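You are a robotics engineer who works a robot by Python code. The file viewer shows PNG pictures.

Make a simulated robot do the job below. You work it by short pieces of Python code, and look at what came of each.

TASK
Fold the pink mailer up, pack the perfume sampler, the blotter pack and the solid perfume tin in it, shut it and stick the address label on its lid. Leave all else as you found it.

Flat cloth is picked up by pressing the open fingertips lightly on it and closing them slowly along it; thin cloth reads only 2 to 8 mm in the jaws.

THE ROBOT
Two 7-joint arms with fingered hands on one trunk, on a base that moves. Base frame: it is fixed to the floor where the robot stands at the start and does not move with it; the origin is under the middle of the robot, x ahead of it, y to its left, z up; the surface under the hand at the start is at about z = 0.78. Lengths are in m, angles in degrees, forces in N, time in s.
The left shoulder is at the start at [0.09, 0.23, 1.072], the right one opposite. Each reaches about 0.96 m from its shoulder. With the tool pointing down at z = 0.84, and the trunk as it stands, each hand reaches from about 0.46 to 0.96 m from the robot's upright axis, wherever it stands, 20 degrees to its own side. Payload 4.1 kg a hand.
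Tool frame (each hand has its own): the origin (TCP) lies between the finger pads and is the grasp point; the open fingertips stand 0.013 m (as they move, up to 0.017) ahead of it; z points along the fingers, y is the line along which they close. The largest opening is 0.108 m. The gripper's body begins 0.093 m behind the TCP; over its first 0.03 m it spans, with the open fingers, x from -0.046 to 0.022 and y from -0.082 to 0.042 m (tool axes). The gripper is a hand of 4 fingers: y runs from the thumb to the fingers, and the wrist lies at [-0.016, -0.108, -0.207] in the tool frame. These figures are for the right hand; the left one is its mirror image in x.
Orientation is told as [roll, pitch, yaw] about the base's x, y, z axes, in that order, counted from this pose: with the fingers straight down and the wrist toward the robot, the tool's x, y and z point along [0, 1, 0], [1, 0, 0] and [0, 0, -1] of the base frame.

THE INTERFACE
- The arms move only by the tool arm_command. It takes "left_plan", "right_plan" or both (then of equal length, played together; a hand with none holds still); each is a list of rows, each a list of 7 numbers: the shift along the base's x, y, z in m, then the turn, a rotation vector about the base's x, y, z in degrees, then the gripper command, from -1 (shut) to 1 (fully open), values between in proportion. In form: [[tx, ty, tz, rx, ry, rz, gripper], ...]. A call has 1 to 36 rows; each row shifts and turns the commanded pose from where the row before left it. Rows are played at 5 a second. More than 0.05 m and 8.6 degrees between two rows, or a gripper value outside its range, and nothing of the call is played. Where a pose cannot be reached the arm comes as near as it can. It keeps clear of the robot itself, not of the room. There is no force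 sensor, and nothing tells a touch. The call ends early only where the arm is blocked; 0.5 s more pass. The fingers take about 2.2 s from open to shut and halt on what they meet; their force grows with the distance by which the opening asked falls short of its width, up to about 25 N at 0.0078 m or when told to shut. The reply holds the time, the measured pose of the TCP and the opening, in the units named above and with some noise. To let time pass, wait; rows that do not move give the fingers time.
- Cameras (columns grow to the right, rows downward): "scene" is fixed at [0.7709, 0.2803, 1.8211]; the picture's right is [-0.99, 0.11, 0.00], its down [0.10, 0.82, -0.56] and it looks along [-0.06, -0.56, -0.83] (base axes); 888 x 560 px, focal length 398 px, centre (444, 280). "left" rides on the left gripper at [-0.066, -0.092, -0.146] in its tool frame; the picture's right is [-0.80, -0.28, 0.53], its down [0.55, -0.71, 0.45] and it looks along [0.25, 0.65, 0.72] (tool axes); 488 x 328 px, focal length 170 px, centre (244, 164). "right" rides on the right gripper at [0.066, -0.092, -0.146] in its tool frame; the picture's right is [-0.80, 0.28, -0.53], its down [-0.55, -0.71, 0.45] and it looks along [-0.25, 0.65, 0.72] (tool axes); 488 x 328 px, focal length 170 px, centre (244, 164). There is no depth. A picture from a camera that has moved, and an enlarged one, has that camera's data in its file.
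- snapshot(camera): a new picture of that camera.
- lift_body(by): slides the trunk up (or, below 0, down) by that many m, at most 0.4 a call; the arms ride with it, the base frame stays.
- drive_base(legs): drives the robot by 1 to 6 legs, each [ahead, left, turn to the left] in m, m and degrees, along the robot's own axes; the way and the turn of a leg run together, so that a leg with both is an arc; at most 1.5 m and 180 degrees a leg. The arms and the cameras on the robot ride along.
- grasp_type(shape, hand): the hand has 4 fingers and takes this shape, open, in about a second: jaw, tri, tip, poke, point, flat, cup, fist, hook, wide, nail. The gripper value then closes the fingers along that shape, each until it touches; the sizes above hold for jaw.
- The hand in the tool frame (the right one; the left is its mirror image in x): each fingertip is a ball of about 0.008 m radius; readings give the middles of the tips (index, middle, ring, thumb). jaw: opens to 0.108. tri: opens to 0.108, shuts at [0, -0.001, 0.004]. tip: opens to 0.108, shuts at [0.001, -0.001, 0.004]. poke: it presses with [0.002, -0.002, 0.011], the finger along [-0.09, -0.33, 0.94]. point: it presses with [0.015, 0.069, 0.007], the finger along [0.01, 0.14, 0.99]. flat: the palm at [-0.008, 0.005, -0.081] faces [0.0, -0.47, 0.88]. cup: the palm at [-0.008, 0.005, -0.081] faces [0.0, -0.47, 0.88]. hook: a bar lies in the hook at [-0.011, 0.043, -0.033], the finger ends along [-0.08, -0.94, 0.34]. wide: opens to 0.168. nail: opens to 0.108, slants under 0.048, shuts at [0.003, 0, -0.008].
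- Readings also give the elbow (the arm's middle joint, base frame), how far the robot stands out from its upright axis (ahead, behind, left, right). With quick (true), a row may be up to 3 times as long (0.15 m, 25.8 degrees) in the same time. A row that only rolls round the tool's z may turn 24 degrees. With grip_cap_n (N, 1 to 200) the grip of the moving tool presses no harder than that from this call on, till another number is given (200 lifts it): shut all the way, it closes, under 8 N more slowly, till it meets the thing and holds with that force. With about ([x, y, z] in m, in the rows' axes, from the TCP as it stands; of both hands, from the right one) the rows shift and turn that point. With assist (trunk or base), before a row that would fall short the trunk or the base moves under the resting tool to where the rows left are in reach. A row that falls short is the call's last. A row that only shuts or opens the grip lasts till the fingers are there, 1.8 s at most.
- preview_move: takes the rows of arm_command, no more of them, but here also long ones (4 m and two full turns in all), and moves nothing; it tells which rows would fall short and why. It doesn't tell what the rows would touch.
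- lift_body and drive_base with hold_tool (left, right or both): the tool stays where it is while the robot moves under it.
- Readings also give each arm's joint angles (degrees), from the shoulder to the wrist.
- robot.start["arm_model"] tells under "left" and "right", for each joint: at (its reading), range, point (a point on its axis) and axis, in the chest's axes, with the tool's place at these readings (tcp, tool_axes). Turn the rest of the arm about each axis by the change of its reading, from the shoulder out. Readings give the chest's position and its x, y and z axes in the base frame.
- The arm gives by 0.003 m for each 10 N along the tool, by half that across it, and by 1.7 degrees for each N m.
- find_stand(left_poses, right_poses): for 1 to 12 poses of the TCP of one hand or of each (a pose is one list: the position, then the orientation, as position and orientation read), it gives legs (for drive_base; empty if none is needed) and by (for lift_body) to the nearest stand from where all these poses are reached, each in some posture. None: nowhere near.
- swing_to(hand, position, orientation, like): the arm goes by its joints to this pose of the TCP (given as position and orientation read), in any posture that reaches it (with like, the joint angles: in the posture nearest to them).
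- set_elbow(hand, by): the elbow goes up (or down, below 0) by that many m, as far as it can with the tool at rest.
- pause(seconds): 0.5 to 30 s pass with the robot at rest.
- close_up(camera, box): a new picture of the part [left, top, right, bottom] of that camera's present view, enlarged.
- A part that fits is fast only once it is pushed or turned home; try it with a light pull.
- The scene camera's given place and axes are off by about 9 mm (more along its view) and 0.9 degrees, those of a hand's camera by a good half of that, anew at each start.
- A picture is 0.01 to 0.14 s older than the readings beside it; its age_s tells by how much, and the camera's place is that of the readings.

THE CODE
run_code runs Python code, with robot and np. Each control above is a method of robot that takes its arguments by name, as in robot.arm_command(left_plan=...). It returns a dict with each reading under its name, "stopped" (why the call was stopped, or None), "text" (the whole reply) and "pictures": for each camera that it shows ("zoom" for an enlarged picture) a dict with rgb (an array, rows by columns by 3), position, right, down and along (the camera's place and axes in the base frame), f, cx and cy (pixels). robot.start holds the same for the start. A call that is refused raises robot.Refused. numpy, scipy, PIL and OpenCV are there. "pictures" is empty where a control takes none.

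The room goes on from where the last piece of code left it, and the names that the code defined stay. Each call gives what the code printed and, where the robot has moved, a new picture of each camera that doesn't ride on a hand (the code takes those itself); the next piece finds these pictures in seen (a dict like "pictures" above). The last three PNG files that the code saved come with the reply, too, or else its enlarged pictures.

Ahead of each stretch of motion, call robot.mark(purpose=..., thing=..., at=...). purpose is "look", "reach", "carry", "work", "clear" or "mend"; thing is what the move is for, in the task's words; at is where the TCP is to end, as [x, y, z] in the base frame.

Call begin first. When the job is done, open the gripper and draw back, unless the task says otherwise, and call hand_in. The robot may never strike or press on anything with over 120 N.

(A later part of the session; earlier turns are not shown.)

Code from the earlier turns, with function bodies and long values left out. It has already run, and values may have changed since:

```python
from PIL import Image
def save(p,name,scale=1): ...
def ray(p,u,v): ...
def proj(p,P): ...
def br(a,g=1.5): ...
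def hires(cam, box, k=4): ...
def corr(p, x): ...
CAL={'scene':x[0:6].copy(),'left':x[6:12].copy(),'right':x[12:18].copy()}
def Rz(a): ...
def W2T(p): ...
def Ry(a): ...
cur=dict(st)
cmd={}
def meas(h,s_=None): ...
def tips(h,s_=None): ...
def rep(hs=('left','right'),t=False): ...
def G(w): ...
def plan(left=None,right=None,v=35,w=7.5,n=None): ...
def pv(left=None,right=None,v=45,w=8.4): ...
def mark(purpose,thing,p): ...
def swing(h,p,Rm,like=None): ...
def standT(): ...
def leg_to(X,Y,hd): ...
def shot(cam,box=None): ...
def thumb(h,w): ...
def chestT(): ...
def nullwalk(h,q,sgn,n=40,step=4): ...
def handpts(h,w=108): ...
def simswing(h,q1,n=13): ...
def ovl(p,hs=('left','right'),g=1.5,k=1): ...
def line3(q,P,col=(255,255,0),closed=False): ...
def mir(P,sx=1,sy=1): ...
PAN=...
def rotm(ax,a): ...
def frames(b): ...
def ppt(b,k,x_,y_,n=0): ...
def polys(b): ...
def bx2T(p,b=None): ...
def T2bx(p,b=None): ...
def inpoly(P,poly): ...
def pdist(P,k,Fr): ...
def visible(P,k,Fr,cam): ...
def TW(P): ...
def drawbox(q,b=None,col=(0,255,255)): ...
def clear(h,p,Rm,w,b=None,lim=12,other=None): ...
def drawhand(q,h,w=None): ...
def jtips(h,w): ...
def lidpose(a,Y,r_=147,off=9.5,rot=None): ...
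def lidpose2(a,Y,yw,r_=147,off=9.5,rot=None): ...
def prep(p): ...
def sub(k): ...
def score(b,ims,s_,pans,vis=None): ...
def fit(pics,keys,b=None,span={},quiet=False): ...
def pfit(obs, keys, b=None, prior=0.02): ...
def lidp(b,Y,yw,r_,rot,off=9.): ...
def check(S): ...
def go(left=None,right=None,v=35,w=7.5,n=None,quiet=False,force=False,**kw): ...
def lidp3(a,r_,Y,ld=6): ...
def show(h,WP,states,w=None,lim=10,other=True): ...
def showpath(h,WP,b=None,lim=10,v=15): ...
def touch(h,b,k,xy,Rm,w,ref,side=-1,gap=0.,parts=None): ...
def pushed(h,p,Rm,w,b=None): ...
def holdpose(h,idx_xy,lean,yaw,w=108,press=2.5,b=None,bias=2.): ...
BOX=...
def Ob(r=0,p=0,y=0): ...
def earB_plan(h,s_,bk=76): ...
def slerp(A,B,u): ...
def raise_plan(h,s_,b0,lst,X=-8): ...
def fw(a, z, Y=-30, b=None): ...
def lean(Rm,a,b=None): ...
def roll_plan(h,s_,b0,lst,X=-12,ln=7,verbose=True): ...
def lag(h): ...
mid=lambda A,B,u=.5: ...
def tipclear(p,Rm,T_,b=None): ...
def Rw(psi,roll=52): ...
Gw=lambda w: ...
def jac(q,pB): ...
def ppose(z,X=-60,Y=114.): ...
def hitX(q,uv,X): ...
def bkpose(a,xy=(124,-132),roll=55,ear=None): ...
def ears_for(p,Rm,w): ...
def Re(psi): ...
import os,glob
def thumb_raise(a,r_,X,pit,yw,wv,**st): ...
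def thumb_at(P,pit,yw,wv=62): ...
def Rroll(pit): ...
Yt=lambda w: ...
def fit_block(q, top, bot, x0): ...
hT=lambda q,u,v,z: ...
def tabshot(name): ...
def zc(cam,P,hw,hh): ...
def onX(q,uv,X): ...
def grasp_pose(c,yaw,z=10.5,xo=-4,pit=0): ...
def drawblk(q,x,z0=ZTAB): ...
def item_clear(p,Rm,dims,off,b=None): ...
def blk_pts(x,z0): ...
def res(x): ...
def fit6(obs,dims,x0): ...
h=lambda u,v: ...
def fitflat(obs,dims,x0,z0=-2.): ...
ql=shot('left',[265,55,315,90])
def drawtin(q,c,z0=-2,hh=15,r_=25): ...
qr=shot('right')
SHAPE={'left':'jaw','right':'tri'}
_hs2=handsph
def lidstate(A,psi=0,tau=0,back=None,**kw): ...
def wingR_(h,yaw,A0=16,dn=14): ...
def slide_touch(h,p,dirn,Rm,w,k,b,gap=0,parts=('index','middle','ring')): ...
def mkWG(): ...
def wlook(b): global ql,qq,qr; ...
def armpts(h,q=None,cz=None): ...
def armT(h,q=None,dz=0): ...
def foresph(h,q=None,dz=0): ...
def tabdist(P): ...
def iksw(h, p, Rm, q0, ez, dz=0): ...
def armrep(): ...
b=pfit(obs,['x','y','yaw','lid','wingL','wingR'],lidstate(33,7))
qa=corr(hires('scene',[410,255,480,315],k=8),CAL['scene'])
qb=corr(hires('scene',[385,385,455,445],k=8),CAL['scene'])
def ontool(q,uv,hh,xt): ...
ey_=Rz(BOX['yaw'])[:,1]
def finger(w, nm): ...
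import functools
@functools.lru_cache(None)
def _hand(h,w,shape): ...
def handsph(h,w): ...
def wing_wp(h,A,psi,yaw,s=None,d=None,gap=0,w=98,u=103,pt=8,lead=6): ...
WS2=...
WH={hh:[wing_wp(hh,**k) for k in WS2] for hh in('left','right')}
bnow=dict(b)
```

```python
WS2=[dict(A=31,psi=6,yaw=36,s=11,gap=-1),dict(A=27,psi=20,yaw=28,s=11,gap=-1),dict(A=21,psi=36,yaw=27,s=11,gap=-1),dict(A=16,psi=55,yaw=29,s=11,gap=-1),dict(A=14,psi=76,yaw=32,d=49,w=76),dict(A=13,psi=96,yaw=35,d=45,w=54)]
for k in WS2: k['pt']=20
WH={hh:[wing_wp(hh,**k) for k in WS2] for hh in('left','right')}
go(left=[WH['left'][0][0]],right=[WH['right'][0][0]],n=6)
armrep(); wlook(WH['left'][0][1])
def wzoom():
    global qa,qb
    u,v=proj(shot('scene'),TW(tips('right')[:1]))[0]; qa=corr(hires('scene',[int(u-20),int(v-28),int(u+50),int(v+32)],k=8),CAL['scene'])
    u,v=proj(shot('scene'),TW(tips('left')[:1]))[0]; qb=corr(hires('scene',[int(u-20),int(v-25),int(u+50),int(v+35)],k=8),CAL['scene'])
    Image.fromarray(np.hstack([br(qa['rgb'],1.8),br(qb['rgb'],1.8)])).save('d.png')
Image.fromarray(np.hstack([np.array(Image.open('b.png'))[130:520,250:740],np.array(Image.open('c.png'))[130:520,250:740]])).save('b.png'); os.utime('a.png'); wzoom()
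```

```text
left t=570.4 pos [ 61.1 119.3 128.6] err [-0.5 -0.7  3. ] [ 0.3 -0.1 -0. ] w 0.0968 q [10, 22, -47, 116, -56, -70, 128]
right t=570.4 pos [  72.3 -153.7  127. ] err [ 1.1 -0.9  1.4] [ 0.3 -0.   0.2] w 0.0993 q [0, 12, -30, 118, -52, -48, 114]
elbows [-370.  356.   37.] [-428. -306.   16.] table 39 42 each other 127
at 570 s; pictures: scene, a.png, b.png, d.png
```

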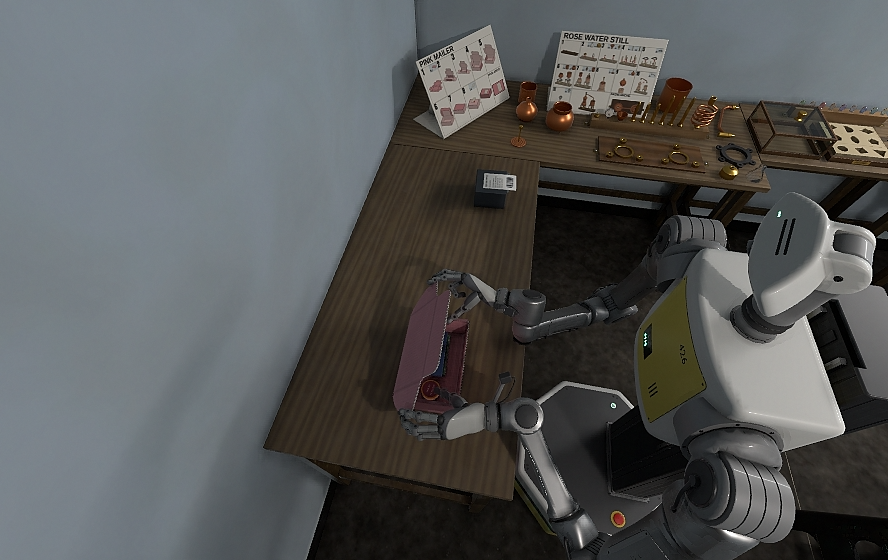

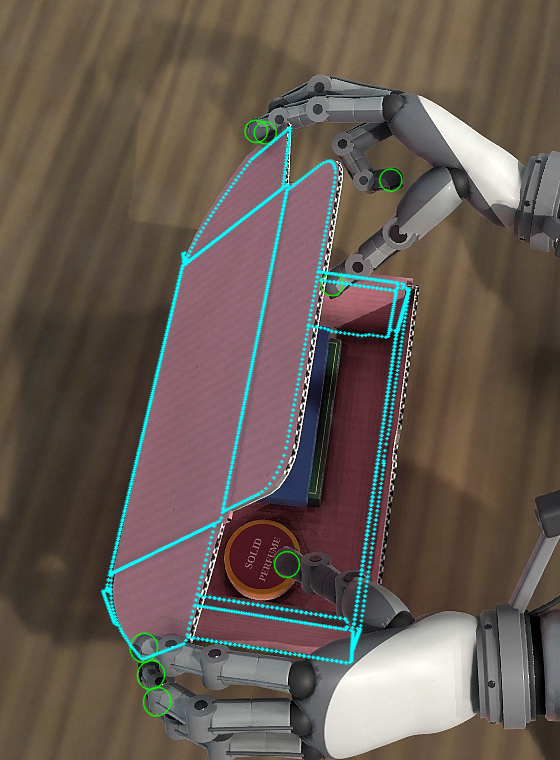

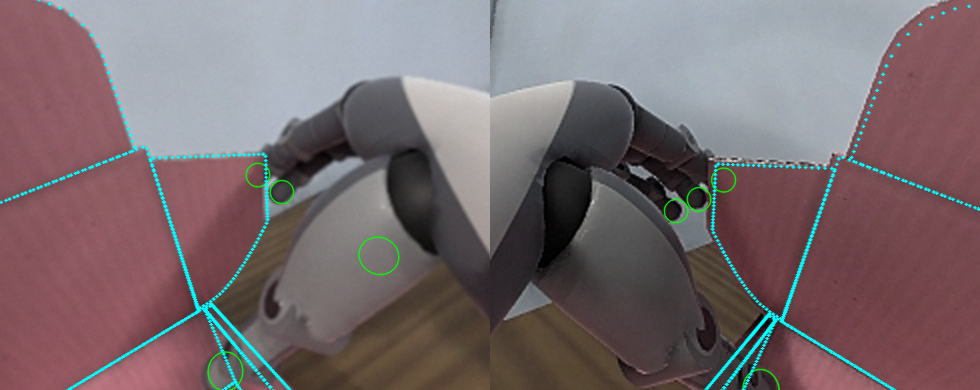

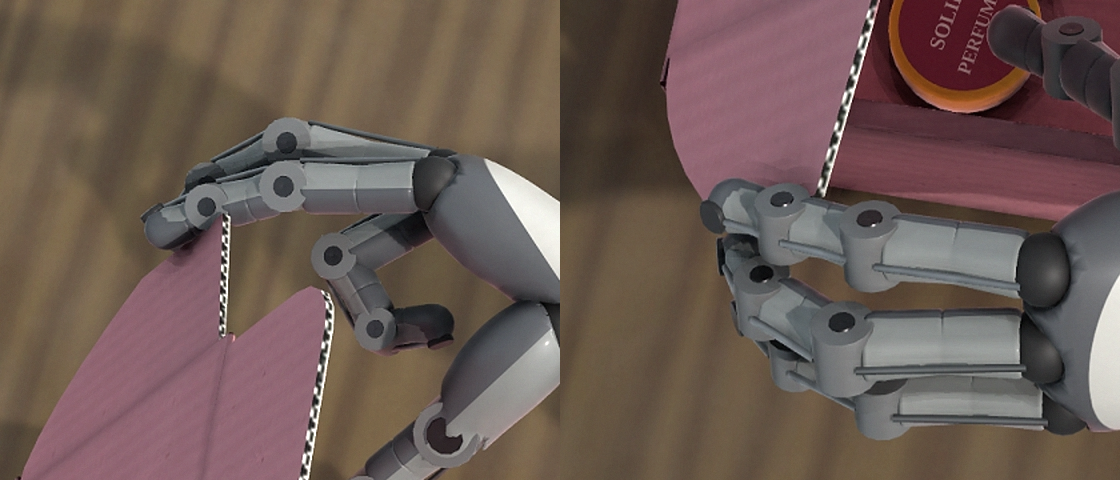

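```python
go(left=[WH['left'][1][0]],right=[WH['right'][1][0]],n=4)
def wl2(b):
    wlook(b); Image.fromarray(np.hstack([np.array(Image.open('b.png'))[130:520,250:740],np.array(Image.open('c.png'))[130:520,250:740]])).save('b.png'); os.utime('a.png'); wzoom()
armrep(); wl2(WH['left'][1][1])
```

```text
left t=571.7 pos [ 58.  112.5 129.7] err [-0.6  0.7  3. ] [ 0.1 -0.2  0.3] w 0.0964 q [9, 16, -46, 115, -60, -74, 131]
right t=571.7 pos [  67.2 -146.8  127.8] err [-0.4 -1.9  1.1] [ 0.3  0.2 -0.1] w 0.1008 q [2, 13, -35, 117, -56, -59, 123]
elbows [-372.  319.   27.] [-410. -307.   16.] table 41 45 each other 69
at 572 s; pictures: scene, a.png, b.png, d.png
```

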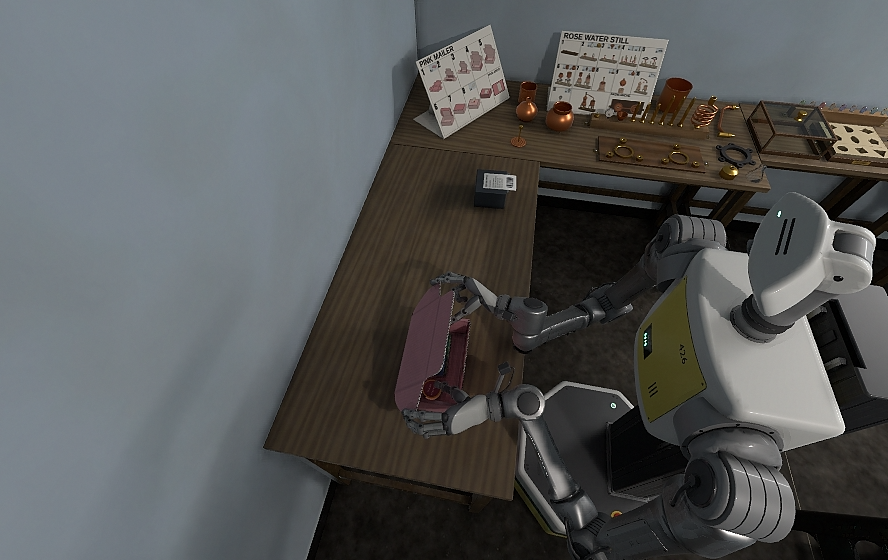

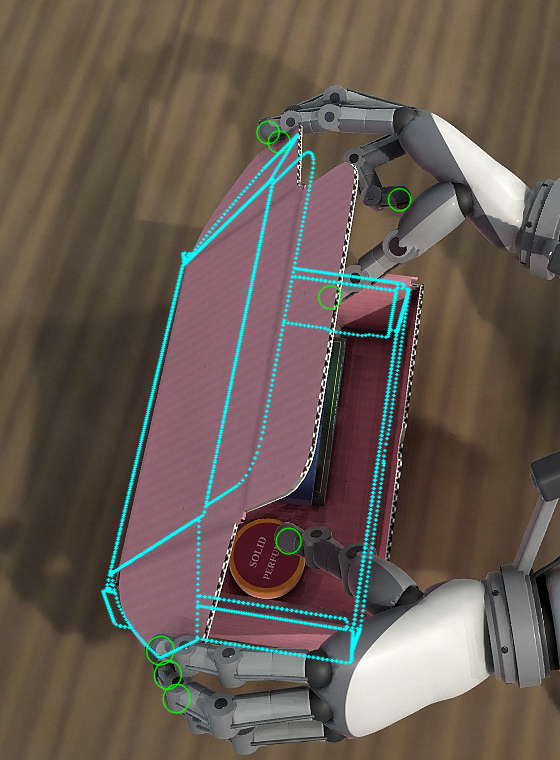

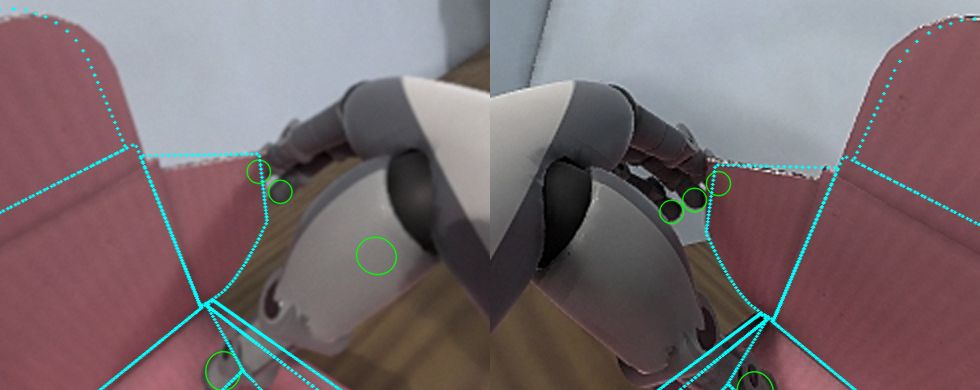

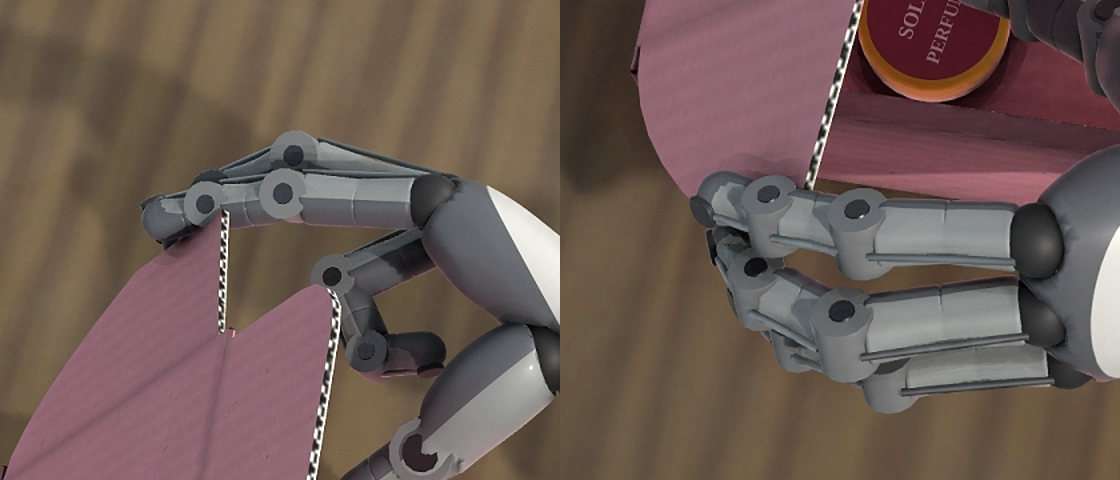

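```python
print(cur['left_fingertips'][0],cur['right_fingertips'][0])
go(left=[(cmd['left'][0]-ey_*5,None,None)],right=[(cmd['right'][0]+ey_*5,None,None)],n=3)
print(cur['left_fingertips'][0],cur['right_fingertips'][0])
armrep(); wl2(WH['left'][1][1])
```

```text
[-0.0085, 0.0572, 0.0041] [0.0089, 0.06, 0.0041]
left t=572.8 pos [ 58.4 109.  129.1] err [-0.3  2.2  2.4] [-0.1 -0.2  0.6] w 0.0966 q [9, 15, -47, 114, -60, -75, 131]
right t=572.8 pos [  67.2 -144.2  127.7] err [-0.3 -4.3  1. ] [ 0.5  0.2 -0.4] w 0.0996 q [2, 12, -35, 117, -56, -60, 123]
[-0.0082, 0.0611, 0.0029] [0.0096, 0.0596, 0.0032]
elbows [-367.  316.   23.] [-414. -301.   14.] table 40 45 each other 59
at 574 s; pictures: scene, a.png, b.png, d.png
```

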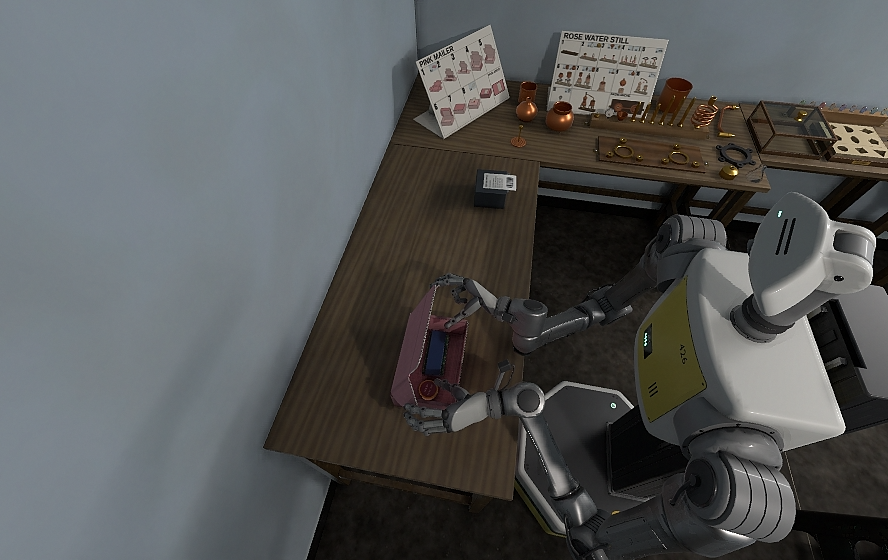

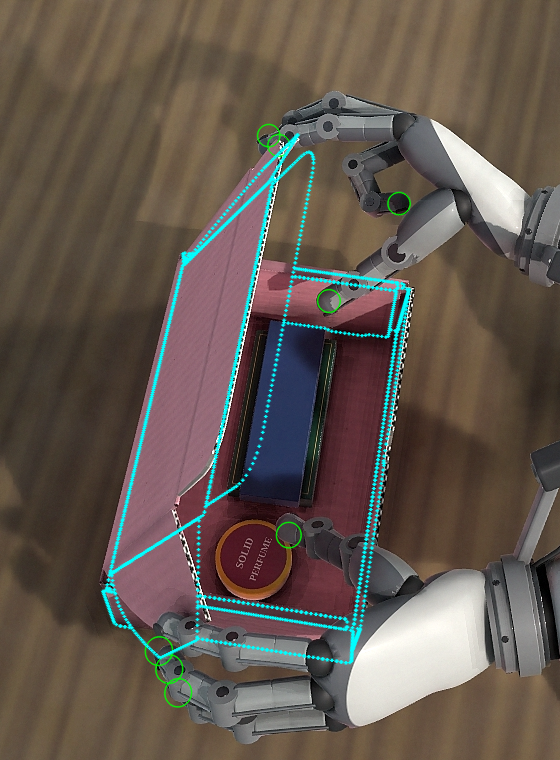

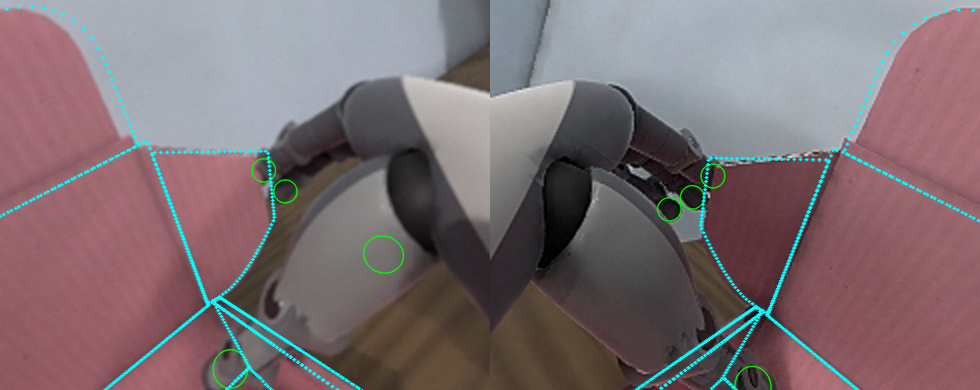

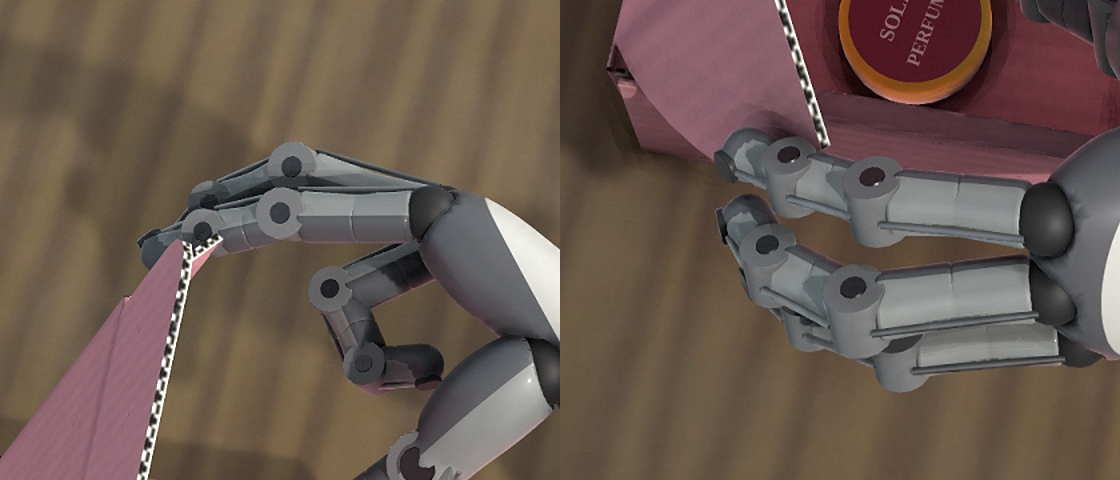

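```python
import inspect
b=lidstate(20,40); wl2(b); rep(); print(tips('left'),tips('right'))
```

```text
left t=572.8 pos [ 58.4 109.  129.1] err [-0.3  2.2  2.4] [-0.1 -0.2  0.6] w 0.0966 q [9, 15, -47, 114, -60, -75, 131]
right t=572.8 pos [  67.2 -144.2  127.7] err [-0.3 -4.3  1. ] [ 0.5  0.2 -0.4] w 0.0996 q [2, 12, -35, 117, -56, -60, 123]
[[ 87.55504059 157.40009085 153.86635382]
 [ 82.14539904 161.39285261 136.00484124]
 [ 76.03256384 169.67599192 122.34311188]
 [ 34.99790921  62.40653699 104.5686595 ]] [[  99.87487393 -188.44967986  152.63326558]
 [  94.51329565 -193.70950653  134.27440664]
 [   6.85931473 -169.84663435  124.03951725]
 [  41.24825613  -98.90694184  103.74688963]]
at 574 s; pictures: a.png, b.png, d.png
```

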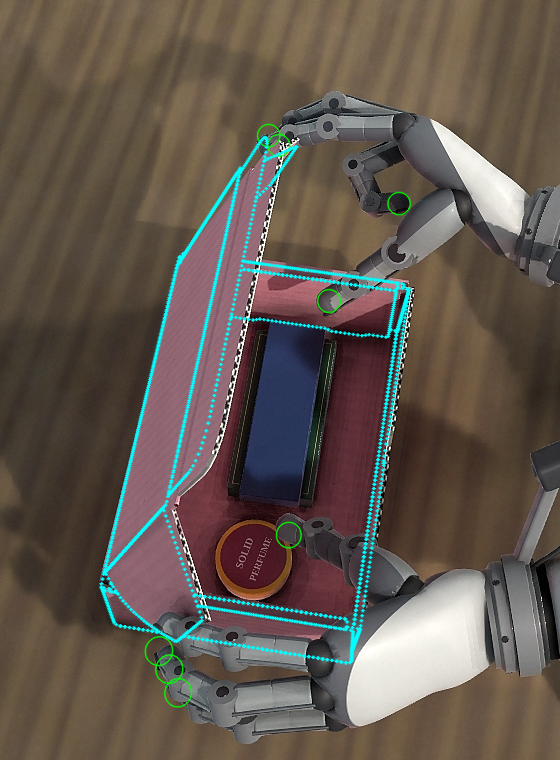

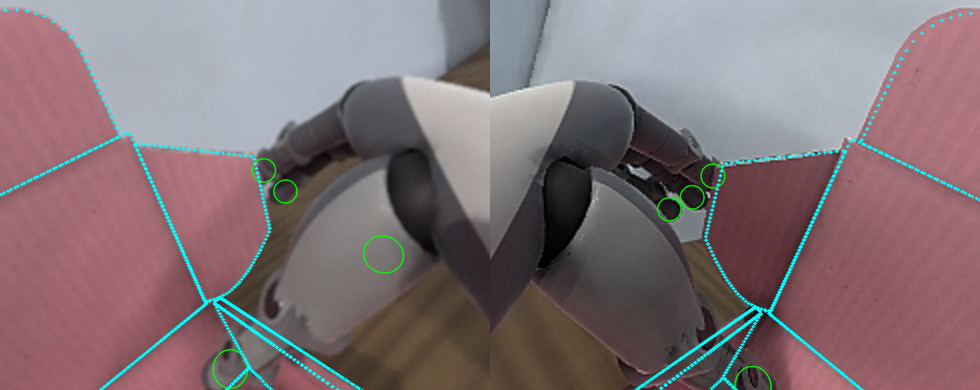

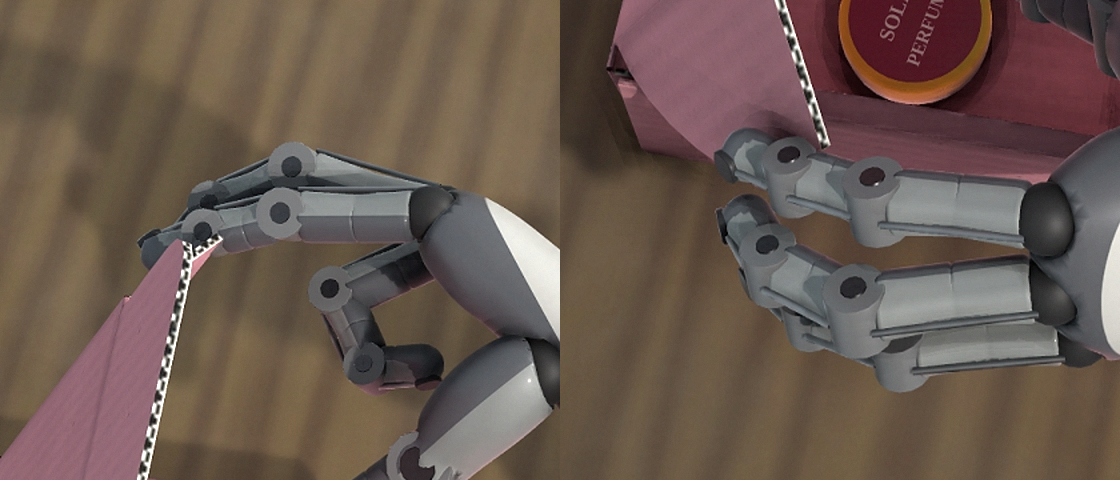

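```python
zl=zc('left',tips('left')[0],45,35); zr=zc('right',tips('right')[0],45,35)
print(zl['rgb'].shape)
Image.fromarray(np.hstack([br(zr['rgb'],1.5),br(zl['rgb'],1.5)])).save('e.png')
```

```text
(328, 488, 3)
at 574 s; pictures: e.png
```

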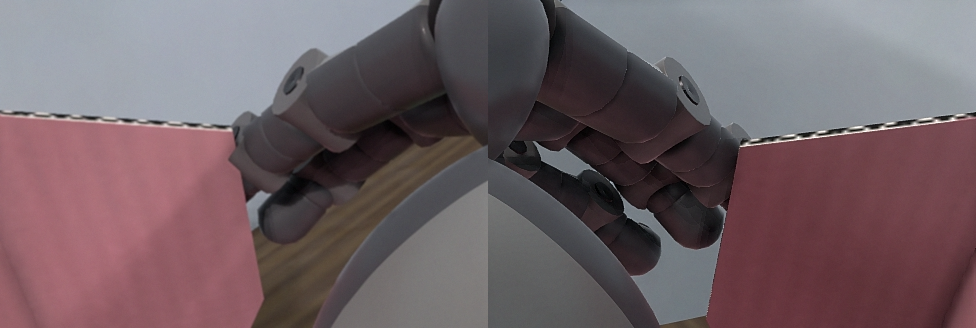

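```python
b=lidstate(20,40)
for hh,sg,k in (('left',1,'wingL'),('right',-1,'wingR')):
    p_,R_=meas(hh); print(hh,'now',clear(hh,p_,R_,98,b,12))
    c=ppt(b,k,268.2,171.2*sg); print(' corner tool',np.round((c-p_)@R_), 'corner2',np.round((ppt(b,k,213,171.2*sg)-p_)@R_), np.round(finger(98,'index')))
WH={hh:[wing_wp(hh,**k) for k in WS2] for hh in ('left','right')}
for hh,sg,k in (('left',1,'wingL'),('right',-1,'wingR')):
    print(hh,np.round(cmd[hh][0]))
    for (p_,R_,g),bb in WH[hh][2:]:
        c=ppt(bb,k,268.2,171.2*sg)
        print('  ',np.round(p_),np.round(54*(g+1)),'corner tool',np.round((c-p_)@R_),clear(hh,p_,R_,54*(g+1),bb,14))
```

```text
left now index/wingL 7
 corner tool [-24.  43. -18.] corner2 [17. 35. 18.] [[  9.  56.   4.]
 [ 10.  56. -14.]
 [ 10.  51. -41.]
 [ 12.  32. -87.]]
right now index/wingR 9
 corner tool [ 26.  41. -18.] corner2 [-15.  34.  18.] [[  9.  56.   4.]
 [ 10.  56. -14.]
 [ 10.  51. -41.]
 [ 12.  32. -87.]]
left [ 59. 107. 127.]
   [ 56. 103. 130.] 98.0 corner tool [-22.  50. -19.] index/wingL -1
   [ 51.  88. 133.] 98.0 corner tool [-23.  50. -17.] index/wingL -1
   [ 49.  82. 142.] 76.0 corner tool [-20.  34. -13.] index/wingL -0
   [ 55.  76. 145.] 54.0 corner tool [-22.  19. -11.] index/wingL 0
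right [  67. -140.  127.]
   [  65. -136.  130.] 98.0 corner tool [ 22.  50. -19.] index/wingR -1
   [  58. -122.  133.] 98.0 corner tool [ 23.  50. -17.] index/wingR -1
   [  56. -116.  142.] 76.0 corner tool [ 20.  34. -13.] index/wingR 0
   [  62. -109.  145.] 54.0 corner tool [ 22.  19. -11.] index/wingR 0
at 574 s; pictures: none, as the robot has not moved
```

```python
save(ovl(qr,k=2,hs=()),'a.png'); save(ovl(ql,k=2,hs=()),'b.png'); 
q3=corr(hires('scene',[380,275,490,430],k=6),CAL['scene']); Image.fromarray(br(q3['rgb'],1.8)).save('c.png')
```

```text
at 574 s; pictures: a.png, b.png, c.png
```

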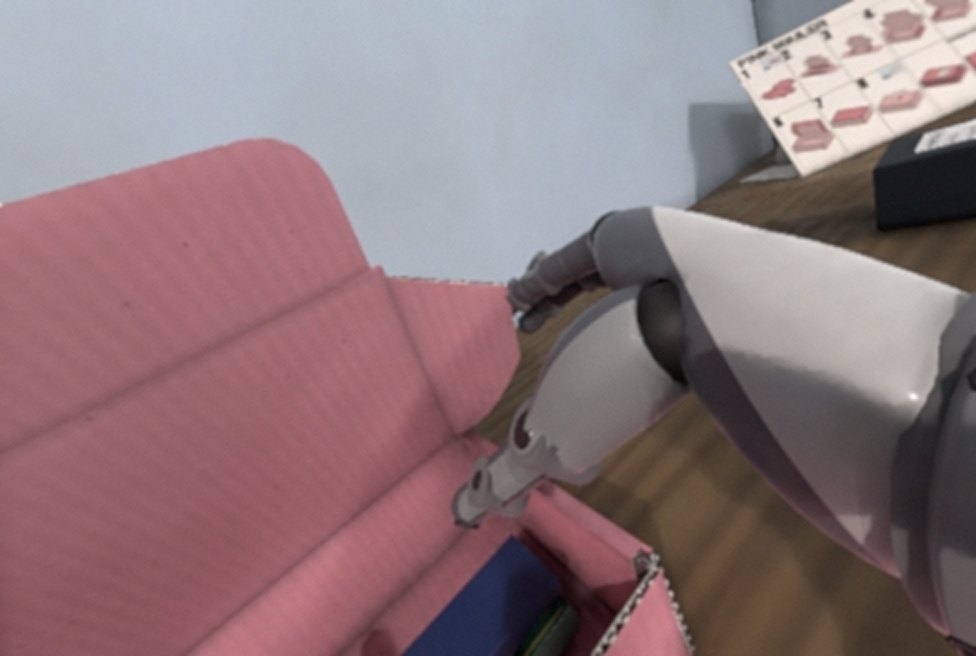

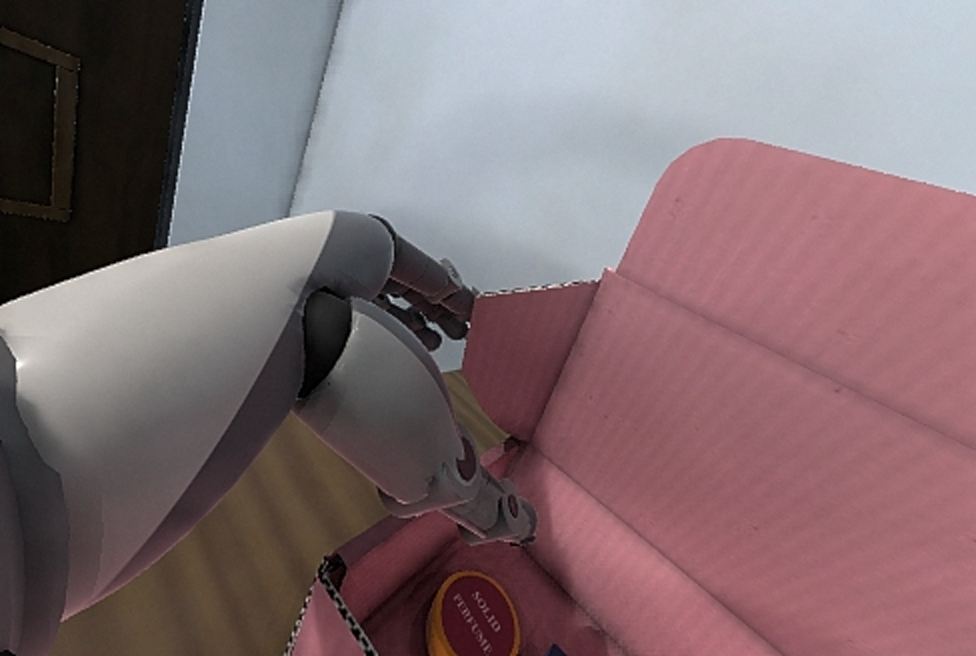

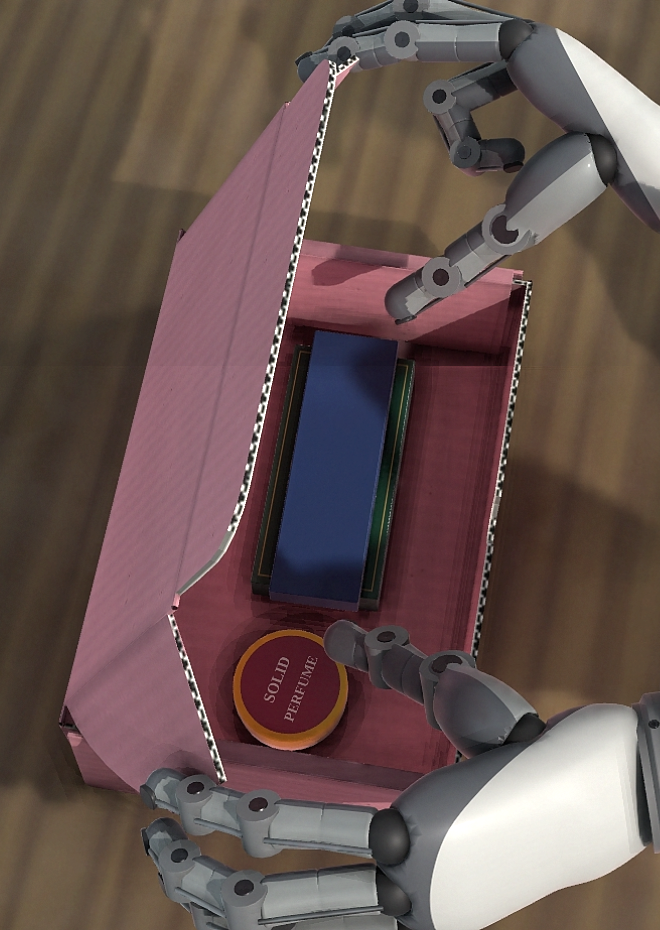

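```python
obs=[(qr,'wingR',(268.2,-171.2),h(506,284)),(qr,'wingR',(213,-171.2),h(521,358)),(qr,'lid',(297,-110),h(381,266)),(qr,'front',(-147,-118),h(655,556)),
(ql,'wingL',(268.2,171.2),h(476,294)),(ql,'wingL',(213,171.2),h(461,370)),(ql,'lid',(297,110),h(607,268)),(ql,'front',(-147,118),h(323,562)),
(q3,'wingL',(268.2,171.2),(223,782)),(q3,'wingR',(268.2,-171.2),(357,60)),(q3,'lid',(297,110),(173,607)),(q3,'lid',(297,-110),(287,103)),(q3,'front',(-147,-118),(528,283)),(q3,'back',(147.5,118),(62,725)),(q3,'back',(147.5,-118),(180,231))]
b=pfit(obs,['x','y','yaw','lid','wingL','wingR','back'],lidstate(20,40))
print('A',b['lid']+b['back']-90)
for hh,sg,k in (('left',1,'wingL'),('right',-1,'wingR')):
    p_,R_=meas(hh); print(hh,'now',clear(hh,p_,R_,98,b,12))
    c=ppt(b,k,268.2,171.2*sg); print(' corner tool',np.round((c-p_)@R_), 'corner2',np.round((ppt(b,k,213,171.2*sg)-p_)@R_), np.round(1000*np.array(cur[hh+'_fingertips'])))
```

```text
{'x': 70.4, 'y': -15.4, 'yaw': 1.6, 'lid': 23.4, 'wingL': 40.2, 'wingR': 33.3, 'back': 88.3} res mm [1.1 1.5 1.4 2.4 1.8 0.9 0.9 5.2 1.2 1.2 1.9 1.5 2.1 2.2 2.2]
A 21.635875655753836
left now index/wingL 8
 corner tool [-21.  41. -19.] corner2 [19. 34. 18.] [[ -8.  61.   3.]
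 [ 10.  57.   4.]
 [ 27.  57.   1.]
 [  7. -57.   2.]]
right now index/wingR 6
 corner tool [ 25.  44. -18.] corner2 [-16.  38.  19.] [[ 10.  60.   3.]
 [-10.  56.   4.]
 [-27.  -8. -59.]
 [ -7. -57.   3.]]
at 574 s; pictures: none, as the robot has not moved
```

```python
BOX.update(x=b['x'],y=b['y'],yaw=b['yaw'])
WH={hh:[wing_wp(hh,**k) for k in WS2] for hh in ('left','right')}
def off(wp,dy,dx=0,dz=0): return (wp[0]+np.array([dx,dy,dz]),wp[1],wp[2])
L3=off(WH['left'][3][0],3); R3=off(WH['right'][3][0],-3)
print(np.round(L3[0]),np.round(R3[0]))
mark('work','pink mailer lid wings',R3[0])
go(left=[L3],right=[R3],v=5)
b=lidstate(15,60); wl2(b); armrep()
for hh in ('left','right'): print(np.round(1000*np.array(cur[hh+'_fingertips'])).tolist())
```

```text
[ 52.  92. 133.] [  58. -124.  133.]
left t=574.8 pos [ 51.6  93.5 133.3] err [-0.3  1.3  0.3] [0.1 0.2 0.4] w 0.0969 q [9, 14, -47, 117, -56, -74, 130]
right t=574.8 pos [  56.9 -125.7  134.8] err [-1.  -1.8  1.8] [ 0.1 -0.2 -0. ] w 0.0997 q [2, 13, -37, 120, -53, -61, 123]
elbows [-374.  310.   25.] [-411. -305.   17.] table 55 58 each other 46
[[-9.0, 57.0, 4.0], [10.0, 57.0, 5.0], [27.0, 57.0, 1.0], [7.0, -57.0, 2.0]]
[[9.0, 56.0, 4.0], [-10.0, 56.0, 4.0], [-27.0, -8.0, -59.0], [-7.0, -57.0, 3.0]]
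at 575 s; pictures: scene, a.png, b.png, d.png
```

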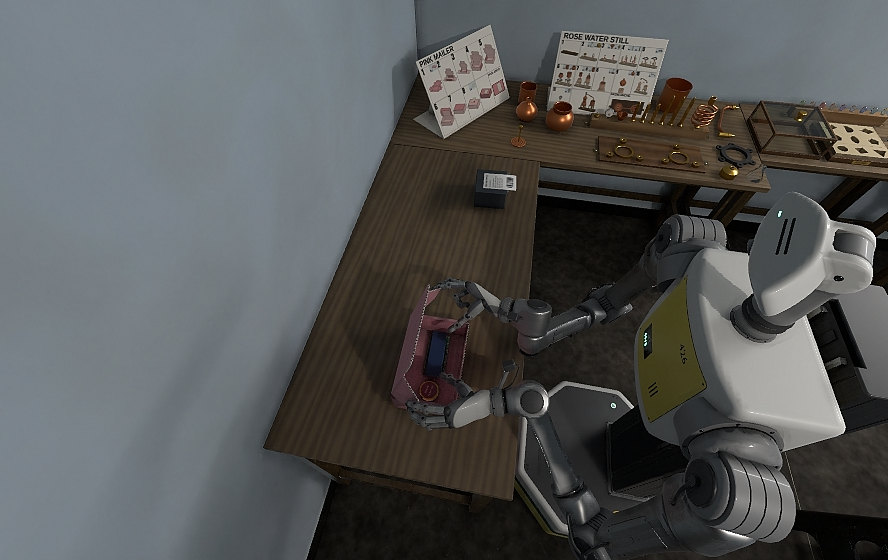

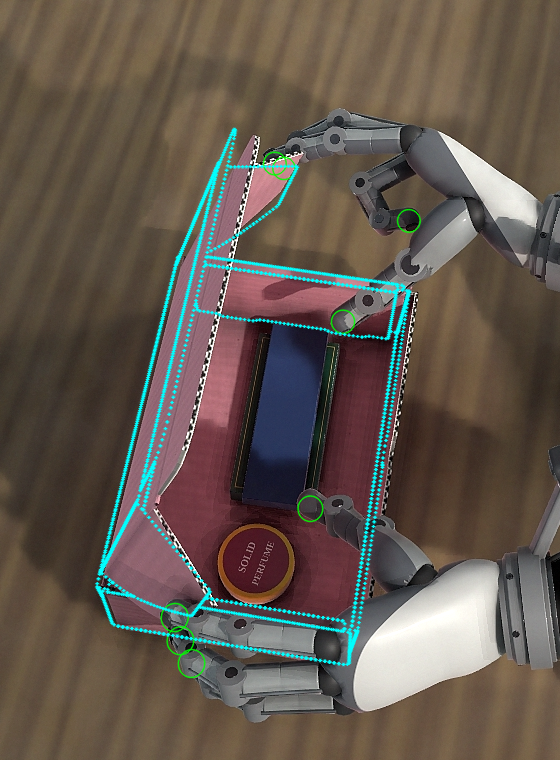

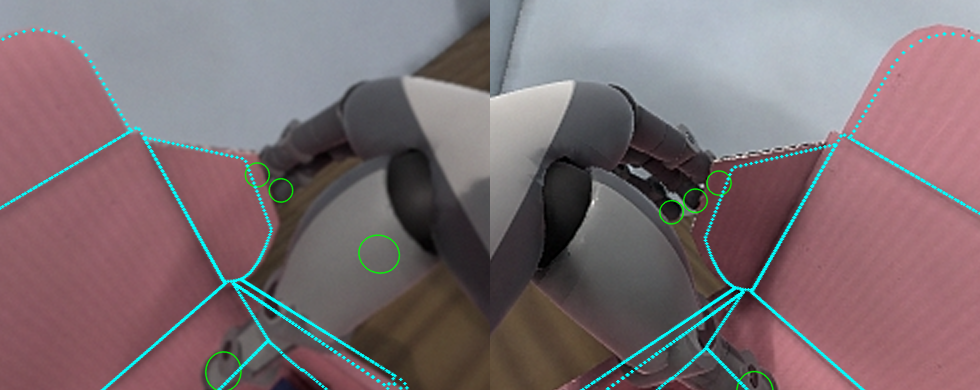

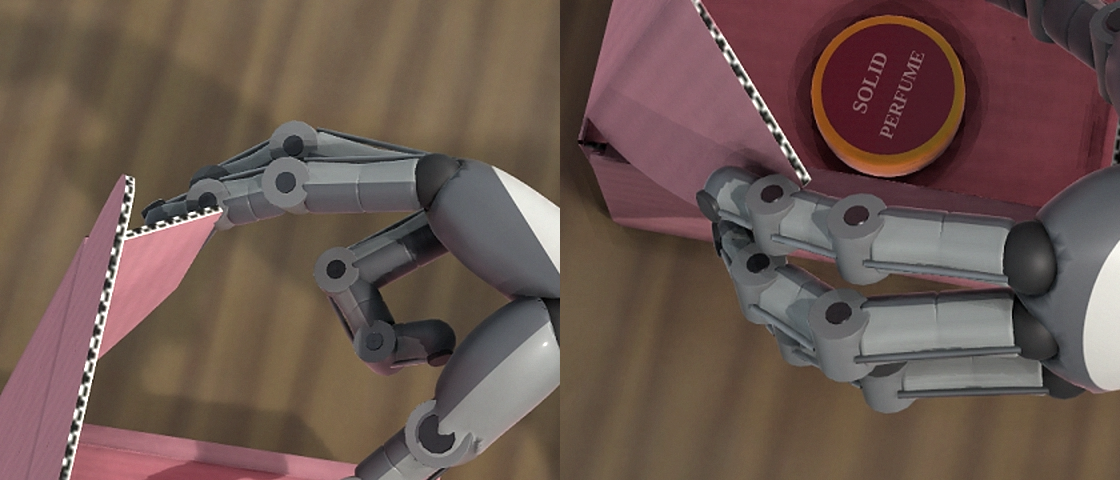

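```python
save(ovl(qr,k=2,hs=()),'a.png'); save(ovl(ql,k=2,hs=()),'b.png'); 
q3=corr(hires('scene',[380,275,490,430],k=6),CAL['scene']); Image.fromarray(br(q3['rgb'],1.8)).save('c.png')
```

```text
at 575 s; pictures: a.png, b.png, c.png
```

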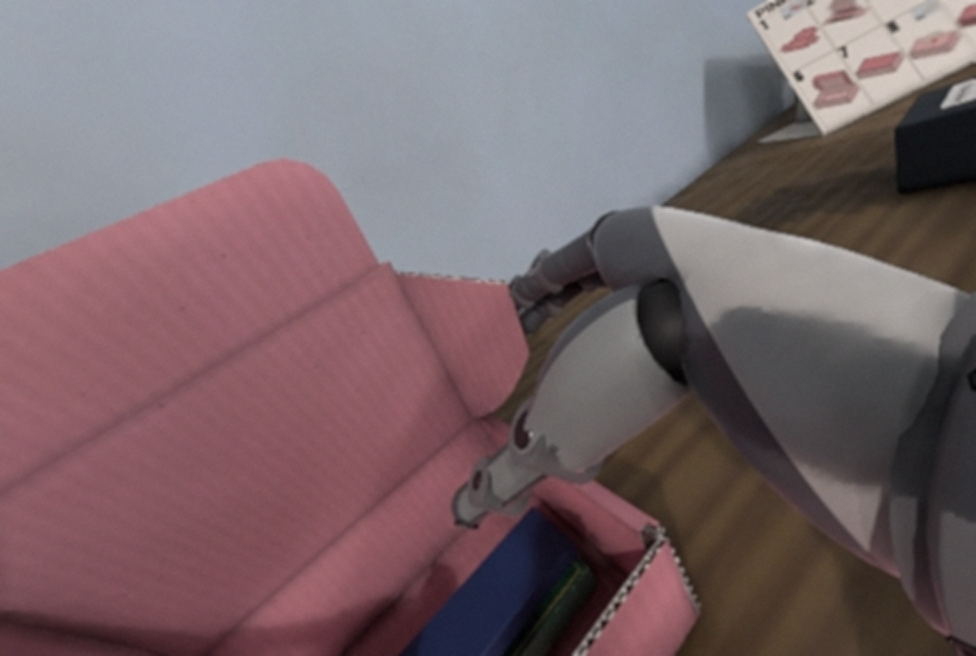

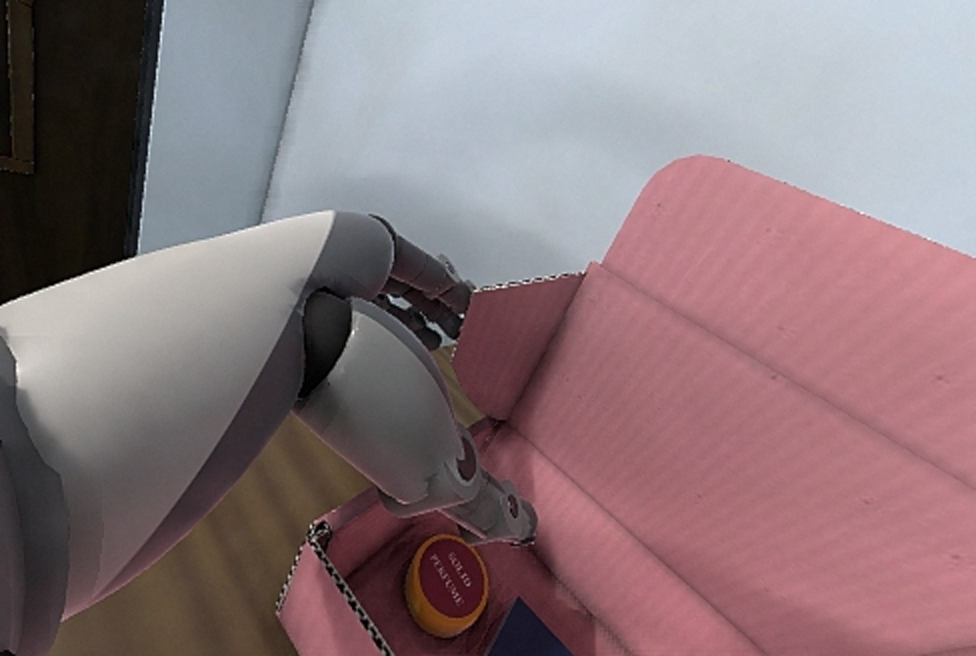

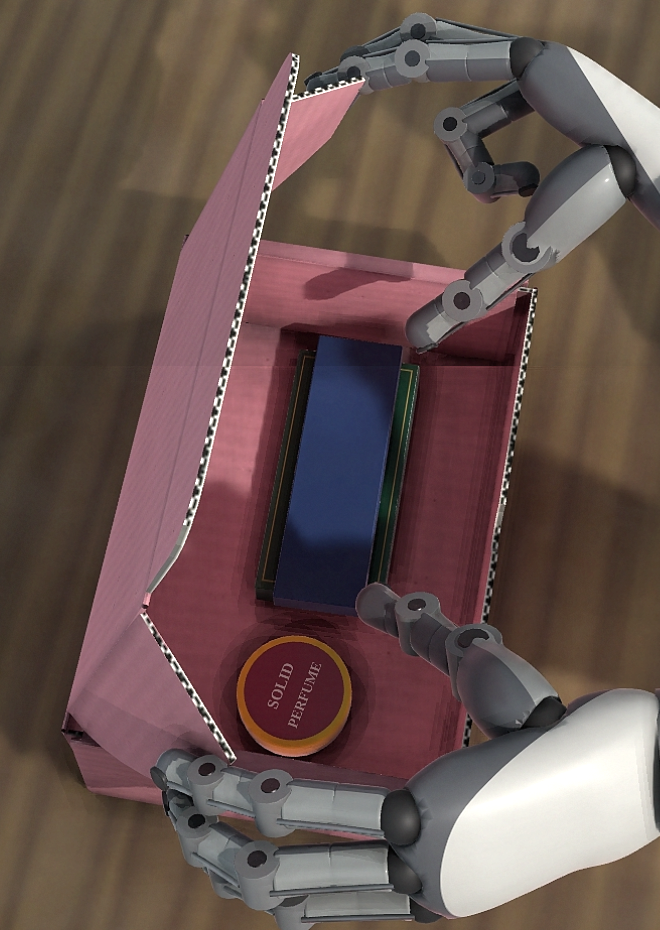

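```python
obs=[(qr,'wingR',(268.2,-171.2),h(508,283)),(qr,'wingR',(213,-171.2),h(530,356)),(qr,'lid',(297,-110),h(391,262)),(qr,'front',(-147,-118),h(663,531)),
(ql,'wingL',(268.2,171.2),h(471,290)),(ql,'wingL',(213,171.2),h(451,363)),(ql,'lid',(297,110),h(591,261)),(ql,'front',(-147,118),h(311,530)),
(q3,'wingL',(268.2,171.2),(233,762)),(q3,'wingR',(268.2,-171.2),(364,80)),(q3,'lid',(297,110),(144,605)),(q3,'lid',(297,-110),(263,100)),(q3,'front',(-147,-118),(533,291)),(q3,'back',(147.5,118),(65,731)),(q3,'back',(147.5,-118),(186,237))]
b=pfit(obs,['x','y','yaw','lid','wingL','wingR','back'],lidstate(19,52))
print('A',b['lid']+b['back']-90)
BOX.update(x=b['x'],y=b['y'],yaw=b['yaw'])
for hh,sg,k in (('left',1,'wingL'),('right',-1,'wingR')):
    p_,R_=meas(hh); print(hh,'now',clear(hh,p_,R_,98,b,12))
    c=ppt(b,k,268.2,171.2*sg); print(' corner tool',np.round((c-p_)@R_), 'corner2',np.round((ppt(b,k,213,171.2*sg)-p_)@R_))
WH={hh:[wing_wp(hh,**k) for k in WS2] for hh in ('left','right')}
for hh,sg,k in (('left',1,'wingL'),('right',-1,'wingR')):
    print(hh,np.round(cmd[hh][0]))
    for (p_,R_,g),bb in WH[hh][3:]:
        c=ppt(bb,k,268.2,171.2*sg)
        print('  ',np.round(p_),np.round(54*(g+1)),'corner tool',np.round((c-p_)@R_),clear(hh,p_,R_,54*(g+1),bb,14))
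# clearance of the wing's lower edge over the side wall's top
print(PAN['wingL'])
```

```text
{'x': 67.2, 'y': -12.8, 'yaw': 1.4, 'lid': 20.0, 'wingL': 52.8, 'wingR': 47.1, 'back': 87.4} res mm [0.3 2.5 1.3 1.2 2.3 0.7 1.5 4.3 1.1 2.2 2.1 1.5 1.1 2.4 1.4]
A 17.35096664017179
left now index/wingL 1
 corner tool [-20.  47. -21.] corner2 [23. 43. 13.]
right now index/wingR 1
 corner tool [ 21.  48. -18.] corner2 [-23.  44.  16.]
left [ 52.  92. 133.]
   [ 49.  92. 133.] 98.0 corner tool [-23.  50. -17.] index/wingL -1
   [ 47.  85. 142.] 76.0 corner tool [-20.  34. -13.] index/wingL -0
   [ 54.  79. 145.] 54.0 corner tool [-22.  19. -11.] index/wingL 0
right [  58. -124.  133.]
   [  54. -118.  133.] 98.0 corner tool [ 23.  50. -17.] index/wingR -1
   [  52. -112.  142.] 76.0 corner tool [ 20.  34. -13.] index/wingR 0
   [  58. -105.  145.] 54.0 corner tool [ 22.  19. -11.] index/wingR 0
('lid', (0, 110), (1, 0, 0), [(150.5, 110), (152, 119), (157, 130), (166, 140), (179, 150.5), (195, 161), (213, 171.2), (268.2, 171.2), (290, 110)])
at 575 s; pictures: none, as the robot has not moved
```

```python
mark('work','pink mailer lid wings',WH['right'][5][0][0])
go(left=[WH['left'][4][0],WH['left'][5][0]],right=[WH['right'][4][0],WH['right'][5][0]],v=3)
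b=lidstate(13,96); wl2(b); armrep()
for hh in ('left','right'): print(np.round(1000*np.array(cur[hh+'_fingertips'])).tolist())
```

```text
left t=577.0 pos [ 52.4  79.3 147.9] err [-1.2 -0.   2.4] [-0.2 -0.1  0.2] w 0.0425 q [10, 17, -47, 120, -50, -71, 127]
right t=577.0 pos [  57.8 -106.8  146.7] err [-0.3 -1.5  1.2] [ 0.2 -0.1 -0.1] w 0.0638 q [4, 14, -38, 122, -46, -60, 119]
elbows [-363.  323.   30.] [-400. -313.   19.] table 64 69 each other 57
[[-8.0, 27.0, 4.0], [10.0, 32.0, 2.0], [28.0, 35.0, 1.0], [-0.0, -13.0, -0.0]]
[[8.0, 45.0, 5.0], [-10.0, 41.0, 4.0], [-28.0, -4.0, -70.0], [-2.0, -29.0, 3.0]]
at 578 s; pictures: scene, a.png, b.png, d.png
```

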